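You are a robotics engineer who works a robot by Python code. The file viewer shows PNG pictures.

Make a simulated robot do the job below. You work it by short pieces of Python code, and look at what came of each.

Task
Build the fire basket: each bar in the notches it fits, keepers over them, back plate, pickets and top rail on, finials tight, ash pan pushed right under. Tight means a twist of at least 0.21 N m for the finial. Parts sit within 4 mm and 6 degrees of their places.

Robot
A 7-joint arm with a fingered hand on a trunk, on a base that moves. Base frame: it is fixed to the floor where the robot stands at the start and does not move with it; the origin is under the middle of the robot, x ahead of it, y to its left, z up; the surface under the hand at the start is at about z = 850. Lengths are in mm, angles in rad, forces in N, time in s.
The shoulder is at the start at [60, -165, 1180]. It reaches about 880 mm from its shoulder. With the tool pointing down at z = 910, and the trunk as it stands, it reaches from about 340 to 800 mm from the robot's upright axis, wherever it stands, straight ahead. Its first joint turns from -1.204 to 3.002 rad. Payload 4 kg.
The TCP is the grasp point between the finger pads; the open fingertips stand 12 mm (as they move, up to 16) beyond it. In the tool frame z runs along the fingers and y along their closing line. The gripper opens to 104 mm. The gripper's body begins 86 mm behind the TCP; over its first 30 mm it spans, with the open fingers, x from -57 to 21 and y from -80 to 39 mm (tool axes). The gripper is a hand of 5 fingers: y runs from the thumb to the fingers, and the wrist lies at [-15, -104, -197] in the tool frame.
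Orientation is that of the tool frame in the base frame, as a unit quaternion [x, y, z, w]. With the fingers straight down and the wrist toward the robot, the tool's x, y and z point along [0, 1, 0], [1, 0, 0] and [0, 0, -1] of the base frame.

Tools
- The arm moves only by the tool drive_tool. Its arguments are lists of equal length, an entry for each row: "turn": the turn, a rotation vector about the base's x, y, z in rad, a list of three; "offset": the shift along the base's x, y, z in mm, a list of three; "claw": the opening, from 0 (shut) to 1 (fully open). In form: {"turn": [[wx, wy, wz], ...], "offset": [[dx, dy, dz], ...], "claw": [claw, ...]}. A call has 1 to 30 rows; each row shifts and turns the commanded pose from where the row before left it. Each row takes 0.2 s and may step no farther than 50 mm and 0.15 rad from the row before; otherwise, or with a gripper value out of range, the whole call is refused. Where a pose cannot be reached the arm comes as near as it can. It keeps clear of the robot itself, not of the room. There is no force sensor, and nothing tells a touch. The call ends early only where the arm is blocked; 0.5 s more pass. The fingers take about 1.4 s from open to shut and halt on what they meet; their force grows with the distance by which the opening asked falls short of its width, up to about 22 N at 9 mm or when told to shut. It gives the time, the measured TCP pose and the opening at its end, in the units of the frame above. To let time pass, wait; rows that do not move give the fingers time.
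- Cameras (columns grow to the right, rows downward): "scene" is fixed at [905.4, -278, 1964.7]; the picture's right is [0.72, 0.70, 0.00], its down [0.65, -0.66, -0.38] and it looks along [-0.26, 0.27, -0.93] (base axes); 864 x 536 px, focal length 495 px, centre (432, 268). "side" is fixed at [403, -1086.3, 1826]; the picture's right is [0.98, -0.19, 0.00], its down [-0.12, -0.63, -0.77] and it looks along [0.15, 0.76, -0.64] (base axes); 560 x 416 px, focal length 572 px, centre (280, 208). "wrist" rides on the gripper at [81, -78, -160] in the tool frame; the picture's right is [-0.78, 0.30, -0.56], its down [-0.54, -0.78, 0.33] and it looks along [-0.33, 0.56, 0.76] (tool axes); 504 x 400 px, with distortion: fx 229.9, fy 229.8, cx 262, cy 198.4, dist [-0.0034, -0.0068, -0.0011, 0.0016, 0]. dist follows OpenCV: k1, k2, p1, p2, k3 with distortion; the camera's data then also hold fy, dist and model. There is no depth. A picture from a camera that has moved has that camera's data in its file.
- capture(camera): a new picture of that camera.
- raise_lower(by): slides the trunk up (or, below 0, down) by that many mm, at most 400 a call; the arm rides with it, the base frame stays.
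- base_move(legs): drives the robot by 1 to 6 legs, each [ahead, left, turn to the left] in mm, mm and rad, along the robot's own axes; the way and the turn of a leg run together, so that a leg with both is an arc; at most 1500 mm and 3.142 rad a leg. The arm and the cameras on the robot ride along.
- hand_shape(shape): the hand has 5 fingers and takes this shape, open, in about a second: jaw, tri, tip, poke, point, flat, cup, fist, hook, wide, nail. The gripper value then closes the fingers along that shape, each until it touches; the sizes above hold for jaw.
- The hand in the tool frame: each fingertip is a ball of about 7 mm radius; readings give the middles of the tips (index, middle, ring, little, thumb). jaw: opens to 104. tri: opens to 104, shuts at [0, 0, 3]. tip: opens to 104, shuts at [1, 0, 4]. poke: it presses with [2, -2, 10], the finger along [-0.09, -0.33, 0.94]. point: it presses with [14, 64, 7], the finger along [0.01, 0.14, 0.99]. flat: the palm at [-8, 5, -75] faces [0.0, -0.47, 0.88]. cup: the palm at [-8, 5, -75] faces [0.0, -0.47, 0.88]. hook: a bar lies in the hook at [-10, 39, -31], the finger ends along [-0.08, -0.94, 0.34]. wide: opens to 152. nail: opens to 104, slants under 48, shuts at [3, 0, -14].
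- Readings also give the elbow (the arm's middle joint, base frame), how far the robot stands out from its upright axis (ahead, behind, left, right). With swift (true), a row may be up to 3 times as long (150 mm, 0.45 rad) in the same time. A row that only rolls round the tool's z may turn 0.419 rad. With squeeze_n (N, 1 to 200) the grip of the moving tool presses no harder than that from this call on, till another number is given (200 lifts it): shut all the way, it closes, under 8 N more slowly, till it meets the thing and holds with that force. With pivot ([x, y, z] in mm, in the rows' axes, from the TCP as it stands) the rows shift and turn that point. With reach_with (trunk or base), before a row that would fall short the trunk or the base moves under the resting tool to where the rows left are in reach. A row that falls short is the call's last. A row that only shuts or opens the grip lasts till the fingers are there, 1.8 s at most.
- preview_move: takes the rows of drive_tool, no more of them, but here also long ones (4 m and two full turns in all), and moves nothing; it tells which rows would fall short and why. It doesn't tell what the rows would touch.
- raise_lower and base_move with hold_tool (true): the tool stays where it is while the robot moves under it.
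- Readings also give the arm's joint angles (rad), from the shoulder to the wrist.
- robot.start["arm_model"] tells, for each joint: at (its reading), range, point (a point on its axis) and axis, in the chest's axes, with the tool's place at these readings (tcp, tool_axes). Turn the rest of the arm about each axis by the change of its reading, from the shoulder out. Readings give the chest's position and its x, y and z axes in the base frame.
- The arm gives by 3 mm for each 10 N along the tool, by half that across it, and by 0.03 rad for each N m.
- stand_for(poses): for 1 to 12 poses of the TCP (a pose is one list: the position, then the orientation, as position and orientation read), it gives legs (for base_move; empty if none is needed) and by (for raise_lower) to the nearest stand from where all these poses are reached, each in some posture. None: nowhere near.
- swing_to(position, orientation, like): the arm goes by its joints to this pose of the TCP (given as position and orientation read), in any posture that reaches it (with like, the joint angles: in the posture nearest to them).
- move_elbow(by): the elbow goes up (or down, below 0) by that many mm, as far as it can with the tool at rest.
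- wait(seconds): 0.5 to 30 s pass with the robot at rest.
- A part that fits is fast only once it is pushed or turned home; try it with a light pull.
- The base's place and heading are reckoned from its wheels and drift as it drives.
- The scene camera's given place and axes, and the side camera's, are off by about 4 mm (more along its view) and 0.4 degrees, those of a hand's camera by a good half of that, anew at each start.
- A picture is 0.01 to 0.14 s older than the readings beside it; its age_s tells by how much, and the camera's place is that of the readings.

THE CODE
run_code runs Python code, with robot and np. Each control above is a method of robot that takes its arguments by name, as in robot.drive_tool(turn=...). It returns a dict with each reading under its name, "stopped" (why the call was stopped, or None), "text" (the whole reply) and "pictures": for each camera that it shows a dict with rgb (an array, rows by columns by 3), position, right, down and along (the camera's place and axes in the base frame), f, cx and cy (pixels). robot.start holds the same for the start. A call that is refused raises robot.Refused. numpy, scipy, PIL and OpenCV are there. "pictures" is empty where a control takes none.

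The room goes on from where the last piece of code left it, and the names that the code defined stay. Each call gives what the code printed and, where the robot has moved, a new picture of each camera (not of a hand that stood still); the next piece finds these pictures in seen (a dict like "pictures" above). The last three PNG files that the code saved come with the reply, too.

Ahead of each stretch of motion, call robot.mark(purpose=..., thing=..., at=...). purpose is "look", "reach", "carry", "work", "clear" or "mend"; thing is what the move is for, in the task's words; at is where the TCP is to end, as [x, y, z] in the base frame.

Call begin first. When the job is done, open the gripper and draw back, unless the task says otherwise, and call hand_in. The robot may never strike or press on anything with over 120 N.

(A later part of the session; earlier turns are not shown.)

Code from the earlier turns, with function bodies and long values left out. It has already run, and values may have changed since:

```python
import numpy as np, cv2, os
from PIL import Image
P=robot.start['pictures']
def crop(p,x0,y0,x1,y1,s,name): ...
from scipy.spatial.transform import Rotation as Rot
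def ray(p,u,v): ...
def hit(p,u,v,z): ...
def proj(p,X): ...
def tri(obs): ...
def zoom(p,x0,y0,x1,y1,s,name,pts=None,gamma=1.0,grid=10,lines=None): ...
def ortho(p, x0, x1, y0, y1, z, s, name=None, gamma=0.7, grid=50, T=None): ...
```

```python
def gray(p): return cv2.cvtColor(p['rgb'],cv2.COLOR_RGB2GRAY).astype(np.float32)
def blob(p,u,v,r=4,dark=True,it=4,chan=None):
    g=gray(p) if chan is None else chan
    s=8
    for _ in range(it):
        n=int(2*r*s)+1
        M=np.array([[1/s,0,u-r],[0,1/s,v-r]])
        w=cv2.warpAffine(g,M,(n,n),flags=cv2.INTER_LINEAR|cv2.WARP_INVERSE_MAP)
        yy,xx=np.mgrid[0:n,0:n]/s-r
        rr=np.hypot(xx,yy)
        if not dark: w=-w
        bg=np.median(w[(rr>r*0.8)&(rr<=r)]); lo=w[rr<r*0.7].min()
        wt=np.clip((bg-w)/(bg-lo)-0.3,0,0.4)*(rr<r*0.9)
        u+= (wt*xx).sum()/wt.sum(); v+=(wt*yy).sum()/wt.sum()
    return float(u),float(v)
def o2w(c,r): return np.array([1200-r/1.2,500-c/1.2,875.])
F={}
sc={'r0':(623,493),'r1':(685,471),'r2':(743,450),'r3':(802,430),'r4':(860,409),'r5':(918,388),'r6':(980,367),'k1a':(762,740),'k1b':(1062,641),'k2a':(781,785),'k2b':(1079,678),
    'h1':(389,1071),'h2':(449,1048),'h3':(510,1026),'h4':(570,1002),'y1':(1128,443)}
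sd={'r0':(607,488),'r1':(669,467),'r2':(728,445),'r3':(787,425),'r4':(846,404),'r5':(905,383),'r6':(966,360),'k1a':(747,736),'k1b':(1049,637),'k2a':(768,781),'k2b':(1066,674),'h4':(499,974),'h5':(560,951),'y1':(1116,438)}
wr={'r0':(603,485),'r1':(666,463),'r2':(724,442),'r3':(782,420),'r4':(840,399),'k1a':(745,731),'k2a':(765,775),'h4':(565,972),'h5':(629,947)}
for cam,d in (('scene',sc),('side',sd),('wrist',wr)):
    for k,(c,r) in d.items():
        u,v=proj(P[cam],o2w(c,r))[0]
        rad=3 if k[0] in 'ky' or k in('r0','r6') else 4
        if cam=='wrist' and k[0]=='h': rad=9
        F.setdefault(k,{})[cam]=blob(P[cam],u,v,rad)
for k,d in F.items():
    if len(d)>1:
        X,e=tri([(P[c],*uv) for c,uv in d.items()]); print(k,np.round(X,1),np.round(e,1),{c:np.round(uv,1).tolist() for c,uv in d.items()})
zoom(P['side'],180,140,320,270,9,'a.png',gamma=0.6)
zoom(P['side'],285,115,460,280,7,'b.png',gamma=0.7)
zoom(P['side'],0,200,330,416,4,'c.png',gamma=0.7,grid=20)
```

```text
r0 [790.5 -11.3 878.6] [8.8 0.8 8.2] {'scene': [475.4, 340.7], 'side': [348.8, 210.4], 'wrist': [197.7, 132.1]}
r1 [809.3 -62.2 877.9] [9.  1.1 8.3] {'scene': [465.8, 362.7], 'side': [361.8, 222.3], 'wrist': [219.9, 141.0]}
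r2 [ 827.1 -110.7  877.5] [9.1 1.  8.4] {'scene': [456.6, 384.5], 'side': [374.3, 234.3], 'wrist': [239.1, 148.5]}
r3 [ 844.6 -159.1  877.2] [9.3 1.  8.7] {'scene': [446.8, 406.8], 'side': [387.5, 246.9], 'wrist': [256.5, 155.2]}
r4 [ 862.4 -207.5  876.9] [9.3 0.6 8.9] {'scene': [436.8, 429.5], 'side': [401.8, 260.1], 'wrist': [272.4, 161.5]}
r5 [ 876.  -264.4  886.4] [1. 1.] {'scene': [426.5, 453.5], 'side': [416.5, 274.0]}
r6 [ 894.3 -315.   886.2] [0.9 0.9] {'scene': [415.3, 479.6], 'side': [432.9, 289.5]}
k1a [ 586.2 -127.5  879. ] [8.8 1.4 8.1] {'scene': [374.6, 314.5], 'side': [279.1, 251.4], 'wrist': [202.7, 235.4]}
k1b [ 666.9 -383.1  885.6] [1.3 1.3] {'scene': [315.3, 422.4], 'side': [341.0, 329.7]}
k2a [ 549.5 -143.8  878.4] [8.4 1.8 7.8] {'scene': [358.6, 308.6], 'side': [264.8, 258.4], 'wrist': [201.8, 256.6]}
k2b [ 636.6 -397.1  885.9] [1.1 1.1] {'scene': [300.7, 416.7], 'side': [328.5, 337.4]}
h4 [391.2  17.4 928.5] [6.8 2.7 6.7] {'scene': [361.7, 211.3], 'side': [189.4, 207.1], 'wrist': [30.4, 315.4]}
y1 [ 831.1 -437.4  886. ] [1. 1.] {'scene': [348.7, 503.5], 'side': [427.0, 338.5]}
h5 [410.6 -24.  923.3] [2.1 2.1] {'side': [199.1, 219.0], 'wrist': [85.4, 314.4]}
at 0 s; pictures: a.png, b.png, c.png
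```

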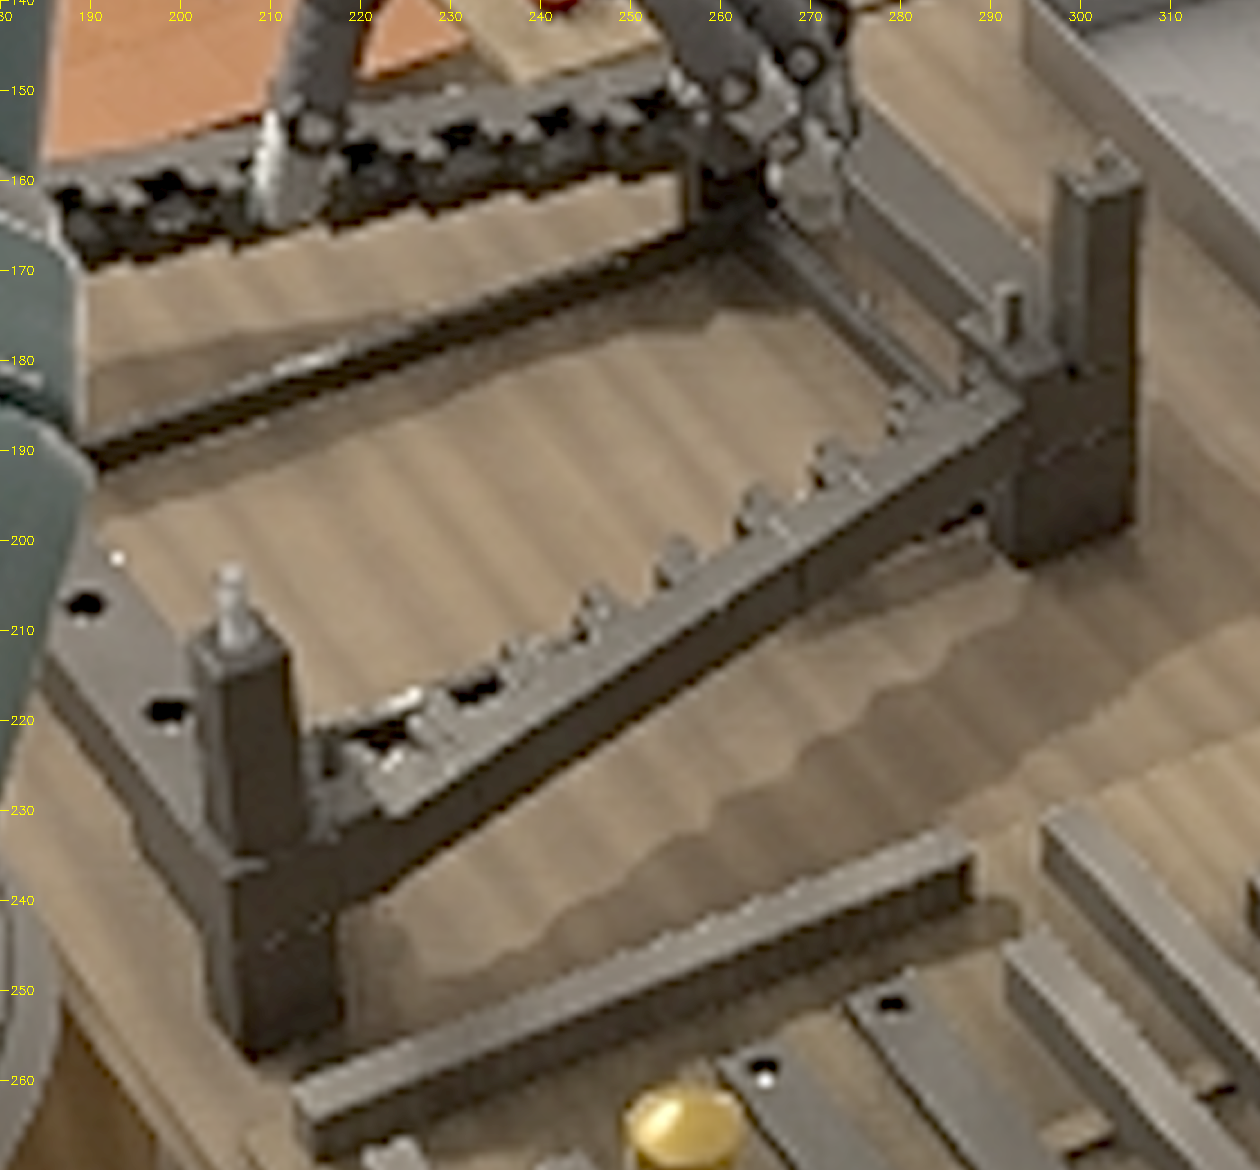

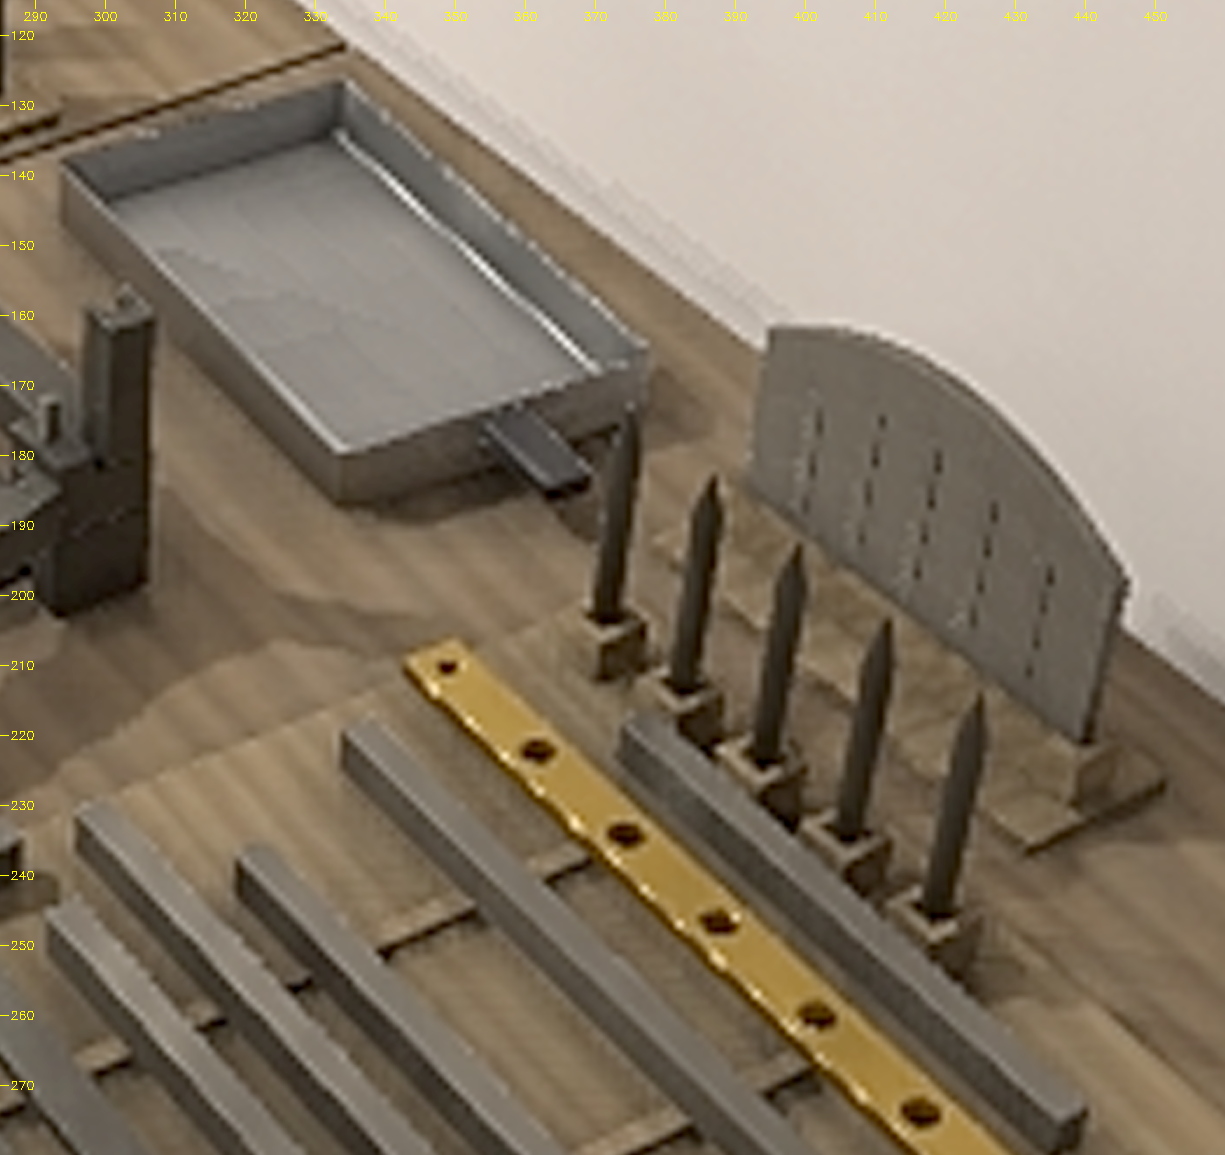

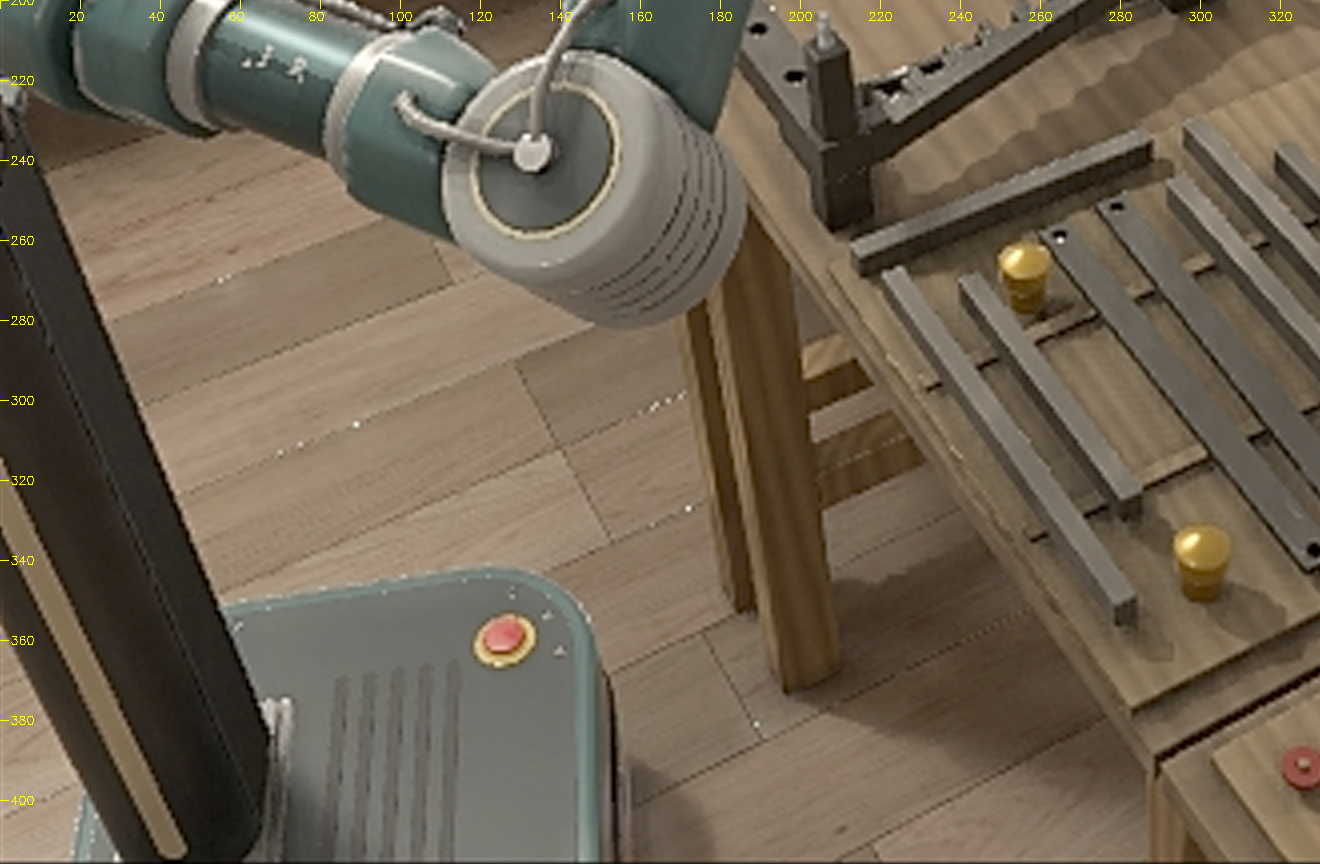

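```python
def pose(r): return np.array(r['position'],float), Rot.from_quat(r['orientation']).as_matrix()
def tips(r):
    p,R=pose(r); return p+np.array(r['fingertips'])@R.T
r0=robot.start
tp=tips(r0); print(tp)
zoom(P['scene'],300,210,390,330,10,'a.png',pts=tp,gamma=0.7)
zoom(P['side'],190,100,300,190,11,'b.png',pts=tp,gamma=0.7)
zoom(P['wrist'],200,150,340,345,6,'c.png',pts=tp,gamma=0.8)
```

```text
[[ 568.47863571  -99.33208589 1140.02672509]
 [ 569.52443831 -116.22719413 1138.60137791]
 [ 569.27634203 -132.33431846 1143.07898822]
 [ 568.04765725 -148.16447178 1161.85840726]
 [ 452.09774253 -105.76272065 1141.08248906]]
at 0 s; pictures: a.png, b.png, c.png
```

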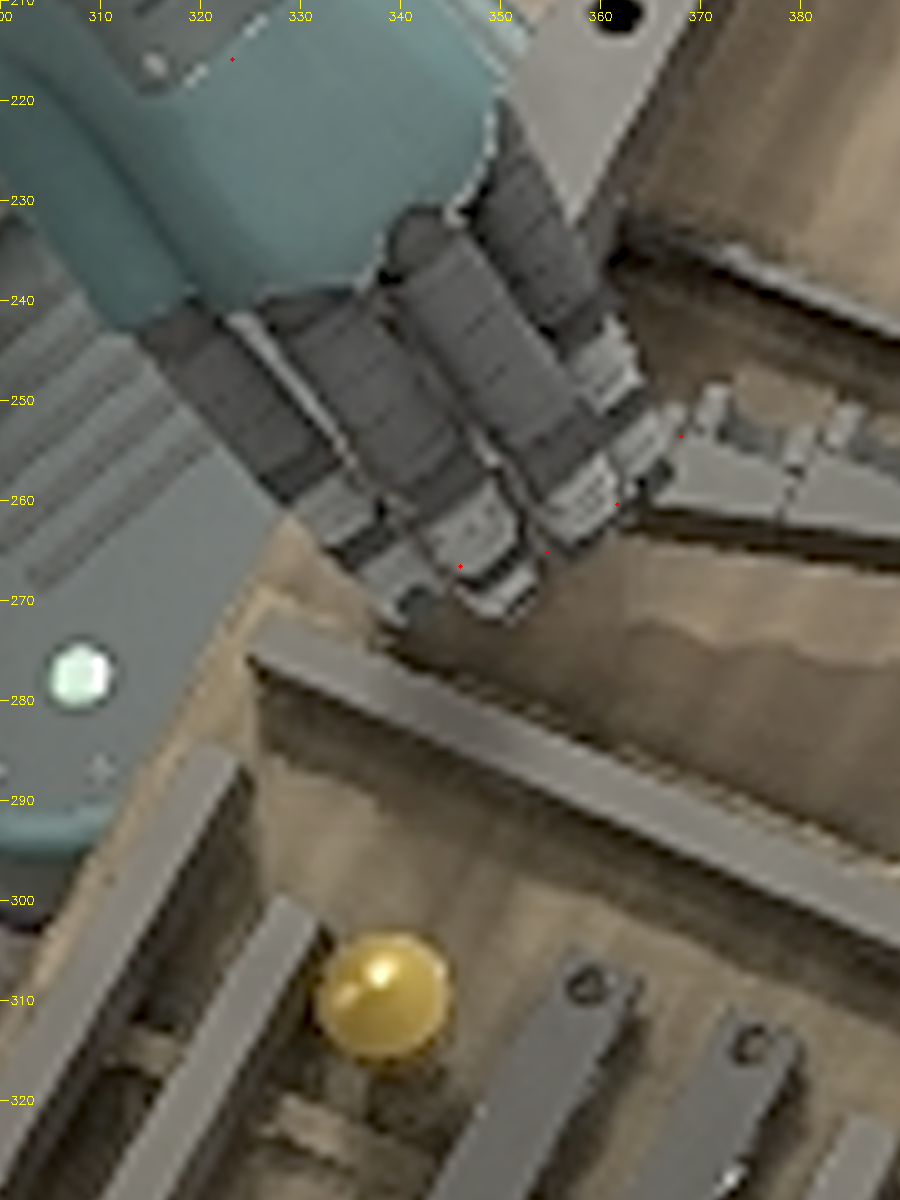

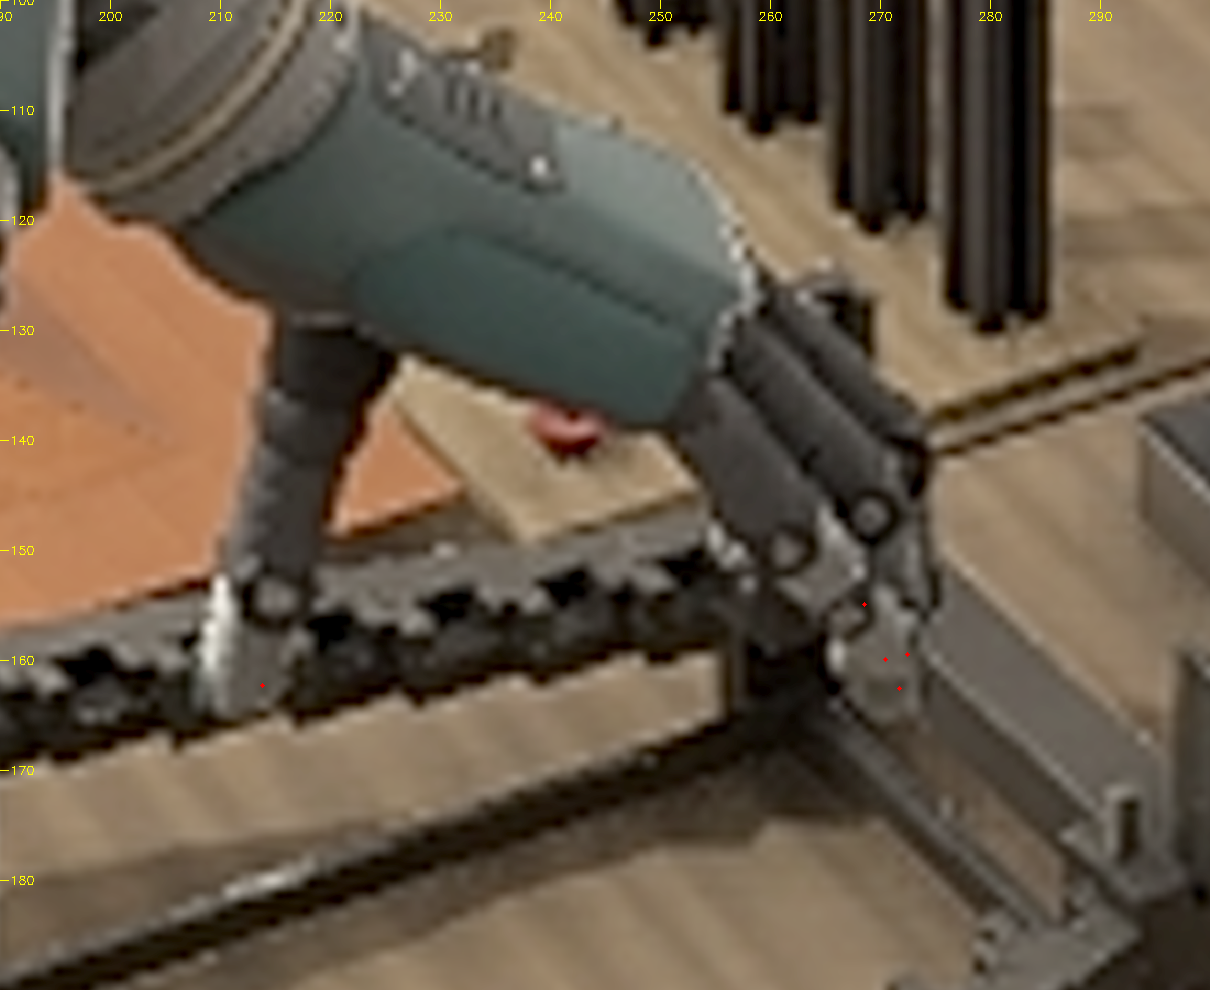

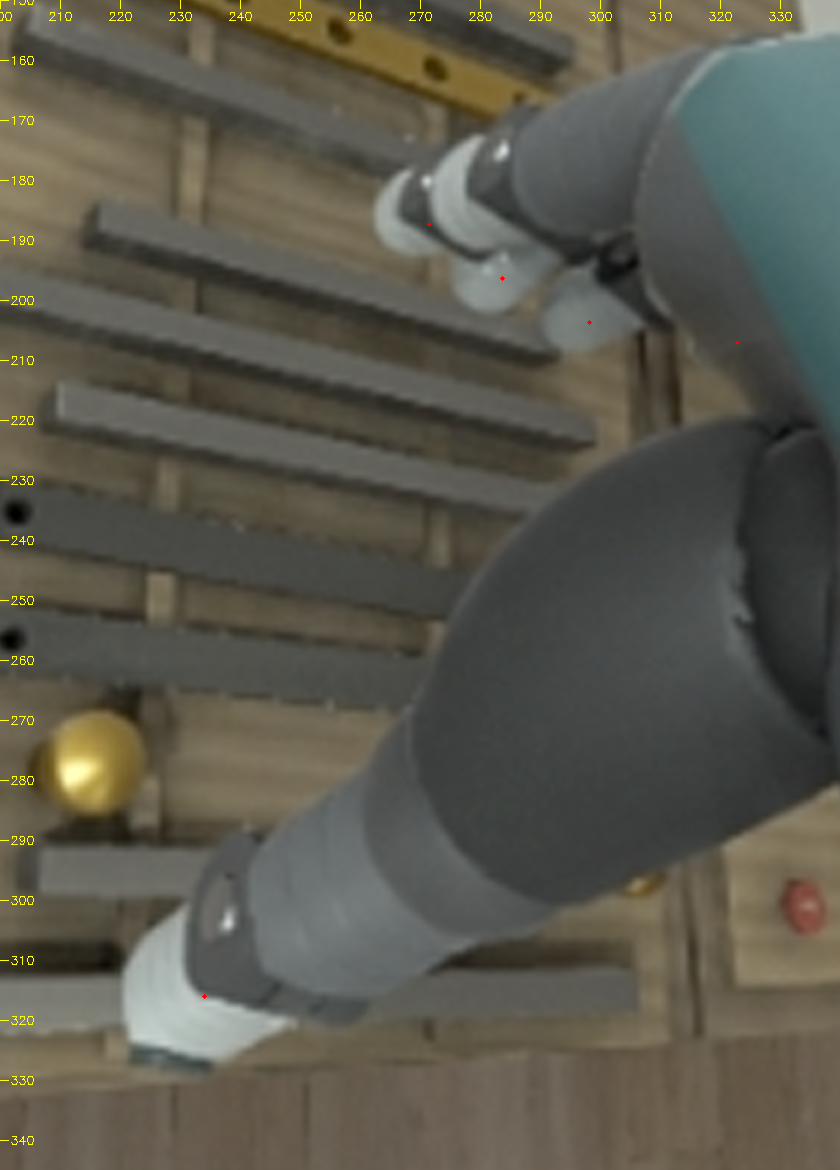

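```python
from scipy.optimize import least_squares
def camR(p): return np.array([p['right'],p['down'],p['along']],float).T
def corr(p,x):
    # x: shift (3) and turn (3) in camera axes
    R=camR(p); U,_,Vt=np.linalg.svd(R); R=U@Vt
    q=dict(p); q['position']=np.array(p['position'])+R@x[:3]
    R2=R@Rot.from_rotvec(x[3:]).as_matrix()
    q['right'],q['down'],q['along']=R2.T
    return q
F['red1']={'scene':blob(P['scene'],270,458,3,dark=False,chan=P['scene']['rgb'][...,0].astype(np.float32)),}
del F['red1']
F['studR']={'side':(205.7,203.6),'wrist':(142.6,317.0)}
F['pinRB']={'side':(292.2,172.4),'wrist':(122.2,121.0),'scene':(465.0,262.3)}
F['p1']={'side':(375.2,171.8),'wrist':(225.0,82.6),'scene':(505.3,346.0)}
F['p5']={'side':(425,213.8),'wrist':(293.0,118.8)}
F['p4']={'side':(412.2,202.6),'wrist':(278.3,110.8)}
F['p3']={'side':(399.3,192.0),'wrist':(261.7,102.0)}
F['p2']={'side':(387.0,182.2),'wrist':(244.6,92.4)}
F['fin1']={'scene':(338.3,309.6),'side':(255.8,265.3),'wrist':(215.5,277.0)}
F['fin2']={'scene':(280.8,396.5),'side':(300.5,337.0)}
F['panA']={'scene':(510.6,301.0),'side':(333.6,179.6),'wrist':(146.0,93.3)}
F['panB']={'scene':(570.0,330.0),'side':(377.2,165.3),'wrist':(162.7,50.4)}
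F['panC']={'scene':(549.0,221.3),'side':(293.8,138.0)}
F['panD']={'scene':(604.0,245.8),'side':(334.0,126.4)}
F['red']={'scene':(246.8,447.2),'side':(325.6,391.8),'wrist':(333.8,301.0)}
W={k:1.0 for k in F}
for k in ['studR','pinRB','p1','p2','p3','p4','p5','fin1','fin2','panA','panB','panC','panD','red']: W[k]=0.4
known=[('wrist',tp[0],(269.5,185.5),1.2),('wrist',tp[1],(282,195.5),1.2),('wrist',tp[2],(297,202),1.2),('side',tp[4],(212.5,161.5),1),('side',tp[2],(270.5,162),1),('scene',tp[3],(340.5,268.5),1.5),('scene',tp[0],(363.5,256),1.5)]
keys=[k for k in F if len(F[k])>1]
cams=['scene','side','wrist']
X0=np.array([tri([(P[c],*uv) for c,uv in F[k].items()])[0] for k in keys])
def res(x):
    C={c:corr(P[c],x[6*i:6*i+6]) for i,c in enumerate(cams)}
    X=dict(zip(keys,x[18:].reshape(-1,3))); r=[]
    for k in keys:
        for c,uv in F[k].items(): r+=list((proj(C[c],X[k])[0]-uv)/0.25*W[k])
    for c,Y,uv,s in known: r+=list((proj(C[c],Y)[0]-uv)/s)
    for i,(sp,sa) in enumerate([(4,0.007),(4,0.007),(2.4,0.0045)]):
        r+=list(x[6*i:6*i+3]/np.array([sp,sp,sp*1.5]))+list(x[6*i+3:6*i+6]/sa)
    for grp in (['r%d'%i for i in range(7)],['k1a','k1b','k2a','k2b'],['h4','h5'],['p1','p2','p3','p4','p5'],['panA','panB','panC','panD']):
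        z=np.array([X[k][2] for k in grp]); r+=list((z-z.mean())/0.3)
    return np.array(r)
s=least_squares(res,np.r_[np.zeros(18),X0.ravel()],loss='soft_l1',x_scale=np.r_[np.tile([1,1,1,.002,.002,.002],3),np.ones(X0.size)])
CX={c:s.x[6*i:6*i+6] for i,c in enumerate(cams)}
for c in cams: print(c,np.round(CX[c][:3],1),np.round(np.degrees(CX[c][3:]),2))
C0={c:corr(P[c],CX[c]) for c in cams}
XF=dict(zip(keys,s.x[18:].reshape(-1,3)))
for k in keys: print(k,np.round(XF[k],1),{c:np.round(proj(C0[c],XF[k])[0]-uv,1).tolist() for c,uv in F[k].items()})
for c,Y,uv,_ in known: print(c,np.round(proj(C0[c],Y)[0]-uv,1))
d=XF['r0']-XF['r6']; print(np.linalg.norm(d),np.degrees(np.arctan2(d[1],d[0]))-90)
```

```text
scene [ 2.4 -3.1 -3.2] [ 0.07  0.51 -0.33]
side [ 1.  -1.   3.9] [-0.1   0.09 -0.27]
wrist [ 1.1  0.5 -1.1] [-0.26  0.11  0.19]
r0 [795.6  -6.3 874.2] {'scene': [0.0, 0.0], 'side': [0.0, -0.1], 'wrist': [0.0, 0.1]}
r1 [814.1 -57.9 874.2] {'scene': [0.0, 0.0], 'side': [-0.1, -0.0], 'wrist': [0.1, -0.0]}
r2 [ 831.8 -106.8  874.2] {'scene': [-0.1, -0.1], 'side': [0.1, 0.0], 'wrist': [0.0, -0.1]}
r3 [ 849.2 -155.6  874.2] {'scene': [-0.0, -0.1], 'side': [0.2, 0.0], 'wrist': [-0.0, 0.0]}
r4 [ 866.7 -204.2  874.2] {'scene': [0.1, 0.2], 'side': [-0.2, -0.0], 'wrist': [-0.0, 0.0]}
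r5 [ 884.3 -253.   874.2] {'scene': [0.0, 0.0], 'side': [-0.1, 0.0]}
r6 [ 902.9 -304.3  874.2] {'scene': [0.0, 0.0], 'side': [-0.0, 0.0]}
k1a [ 589.5 -123.4  874.2] {'scene': [0.3, 0.1], 'side': [-0.1, 0.1], 'wrist': [0.0, 0.1]}
k1b [ 673.  -373.9  874.1] {'scene': [-0.1, -0.0], 'side': [0.1, -0.1]}
k2a [ 552.4 -139.9  874.2] {'scene': [0.1, 0.0], 'side': [-0.0, 0.0], 'wrist': [0.0, 0.0]}
k2b [ 642.3 -388.1  874.1] {'scene': [-0.1, 0.1], 'side': [-0.0, -0.1]}
h4 [392.6  23.5 921.1] {'scene': [-0.1, 0.0], 'side': [0.2, 0.1], 'wrist': [-0.1, -0.0]}
y1 [ 839.1 -428.3  874.6] {'scene': [-0.0, -0.0], 'side': [0.0, 0.0]}
h5 [411.4 -25.1 921. ] {'side': [-0.3, -0.0], 'wrist': [0.0, -0.1]}
studR [ 430.5  -74.2 1005.7] {'side': [0.1, -0.0], 'wrist': [-0.0, 0.0]}
pinRB [664.6  92.2 942. ] {'side': [-0.2, -0.1], 'wrist': [-0.1, -0.1], 'scene': [-0.1, 0.5]}
p1 [857.    2.7 980.1] {'side': [-0.1, 0.7], 'wrist': [0.1, -0.1], 'scene': [0.2, -0.1]}
p5 [ 919.7 -169.8  980.1] {'side': [0.0, -0.1], 'wrist': [0.0, 0.1]}
p4 [ 905.1 -126.7  980.1] {'side': [-0.1, 0.1], 'wrist': [0.0, -0.1]}
p3 [889.2 -82.7 980.1] {'side': [-0.1, -0.0], 'wrist': [0.2, -0.1]}
p2 [873.7 -40.2 980.1] {'side': [0.1, -0.1], 'wrist': [-0.1, 0.2]}
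fin1 [ 526.5 -175.2  890.9] {'scene': [0.2, -0.3], 'side': [0.2, 0.1], 'wrist': [0.1, 0.1]}
fin2 [ 583.7 -388.9  890.1] {'scene': [-0.1, -0.3], 'side': [0.2, 0.1]}
panA [790.9 118.2 881.6] {'scene': [-0.0, -0.1], 'side': [1.2, -0.0], 'wrist': [-0.4, 0.4]}
panB [930.3 160.7 881.6] {'scene': [-0.6, -0.6], 'side': [1.4, 0.0], 'wrist': [0.1, -0.4]}
panC [722.7 341.8 881.6] {'scene': [0.1, 0.0], 'side': [-0.1, 0.1]}
panD [859.9 384.2 881.6] {'scene': [-0.0, -0.1], 'side': [0.1, 0.1]}
red [ 607.2 -506.1  869.2] {'scene': [-0.3, -0.4], 'side': [0.3, 0.1], 'wrist': [-0.1, -0.2]}
wrist [0.3 0.3]
wrist [ 0.1 -0.7]
wrist [-0.4 -0.1]
side [ 0.  -0.2]
side [ 0.1 -0.1]
scene [-0.1 -0. ]
scene [-0.9 -0.5]
316.78398974874136 19.813455963550496
at 0 s; pictures: none, as the robot has not moved
```

```python
TH=np.radians(19.8)
T=((0,0),TH)
def Rz(a): return Rot.from_rotvec([0,0,a]).as_matrix()
def L(X): return np.array(X,float)@Rz(TH)      # world->bench
def Wd(X): return np.array(X,float)@Rz(TH).T   # bench->world
for k in keys: print(k,np.round(L(XF[k]),1))
ortho(C0['scene'],340,830,-640,-230,882,2.8,'a.png',T=T,grid=20)
ortho(C0['side'],340,830,-640,-230,882,2.8,'b.png',T=T,grid=20)
ortho(C0['wrist'],340,830,-640,-230,882,2.8,'c.png',T=T,grid=20);
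```

```text
r0 [ 746.4 -275.4  874.2]
r1 [ 746.3 -330.2  874.2]
r2 [ 746.4 -382.3  874.2]
r3 [ 746.3 -434.   874.2]
r4 [ 746.3 -485.7  874.2]
r5 [ 746.3 -537.6  874.2]
r6 [ 746.5 -592.2  874.2]
k1a [ 512.8 -315.7  874.2]
k1b [ 506.6 -579.7  874.1]
k2a [ 472.4 -318.8  874.2]
k2b [ 472.9 -582.7  874.1]
h4 [ 377.3 -110.9  921.1]
y1 [ 644.4 -687.3  874.6]
h5 [ 378.5 -163.   921. ]
studR [ 380.  -215.6 1005.7]
pinRB [ 656.5 -138.4  942. ]
p1 [ 807.3 -287.7  980.1]
p5 [ 807.8 -471.3  980.1]
p4 [ 808.7 -425.8  980.1]
p3 [ 808.6 -379.   980.1]
p2 [ 808.4 -333.8  980.1]
fin1 [ 436.  -343.2  890.9]
fin2 [ 417.5 -563.7  890.1]
panA [ 784.2 -156.7  881.6]
panB [ 929.7 -164.   881.6]
panC [795.8  76.8 881.6]
panD [939.2  70.2 881.6]
red [ 399.9 -681.8  869.2]
at 0 s; pictures: a.png, b.png, c.png
```

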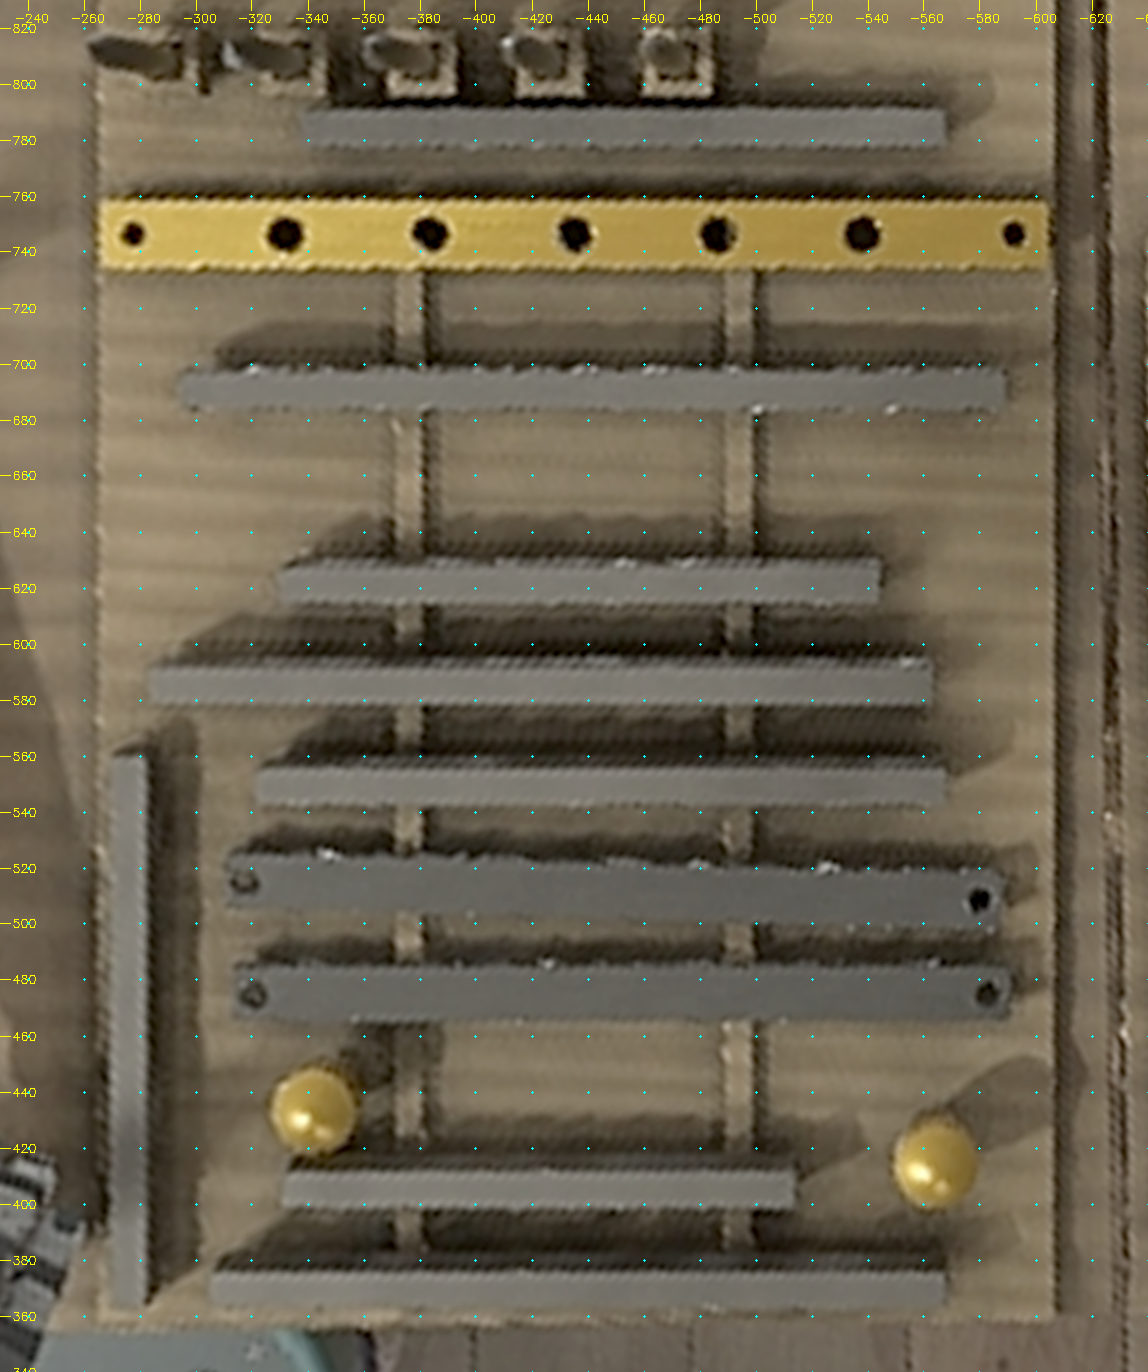

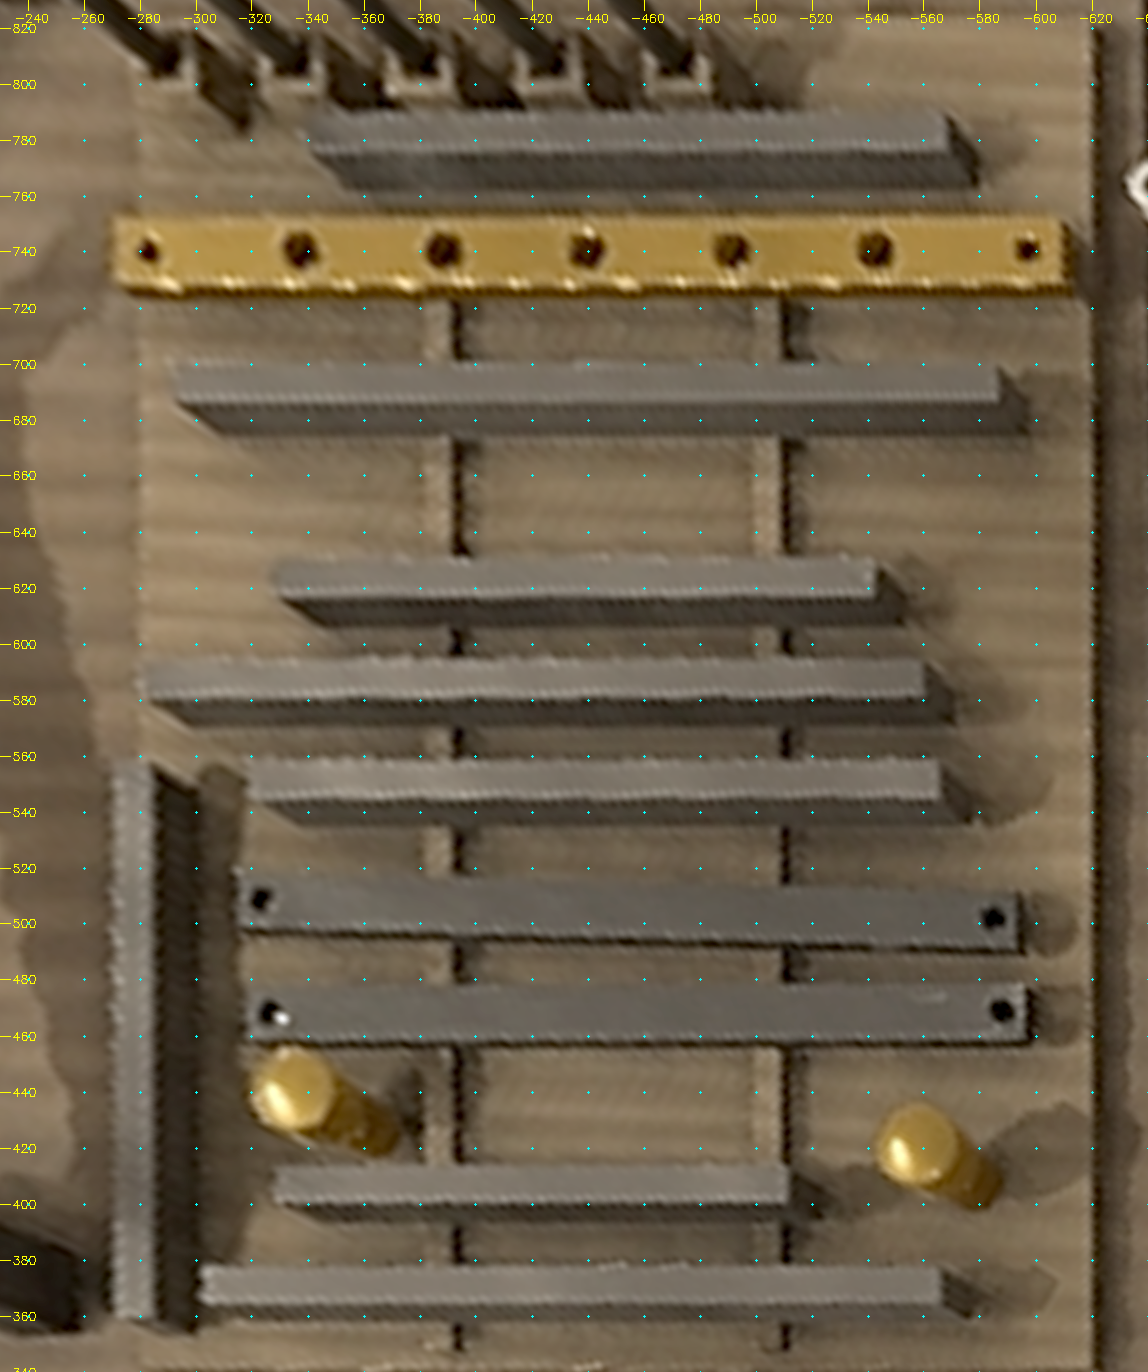

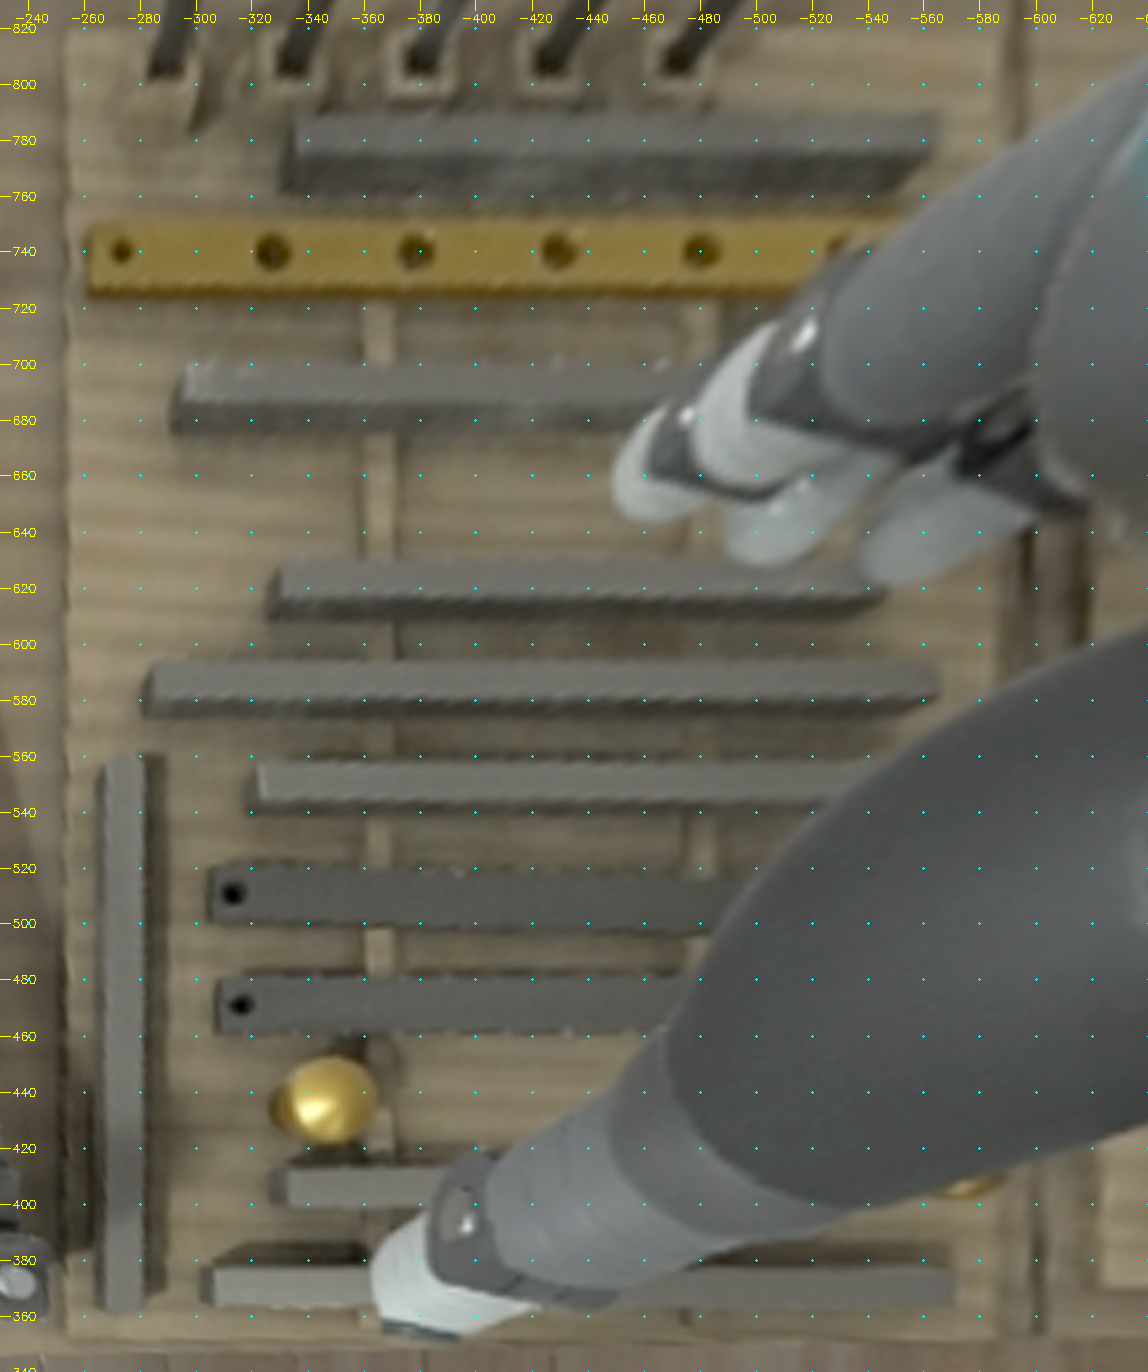

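```python
ortho(C0['scene'],340,720,-250,140,926,3.4,'a.png',T=T,grid=20,gamma=0.6)
ortho(C0['side'],340,720,-250,140,926,3.4,'b.png',T=T,grid=20,gamma=0.6)
ortho(C0['wrist'],340,720,-250,-60,926,4,'c.png',T=T,grid=20,gamma=0.6);
for k in ['h1','h2','h3','h4']: print(k,L(hit(C0['scene'],*F[k]['scene'],921)))
```

```text
h1 [374.84799864  44.57412588 921.        ]
h2 [375.58172819  -7.15009507 921.        ]
h3 [376.30989637 -58.99714031 921.        ]
h4 [ 377.4521136  -110.69134264  921.        ]
at 0 s; pictures: a.png, b.png, c.png
```

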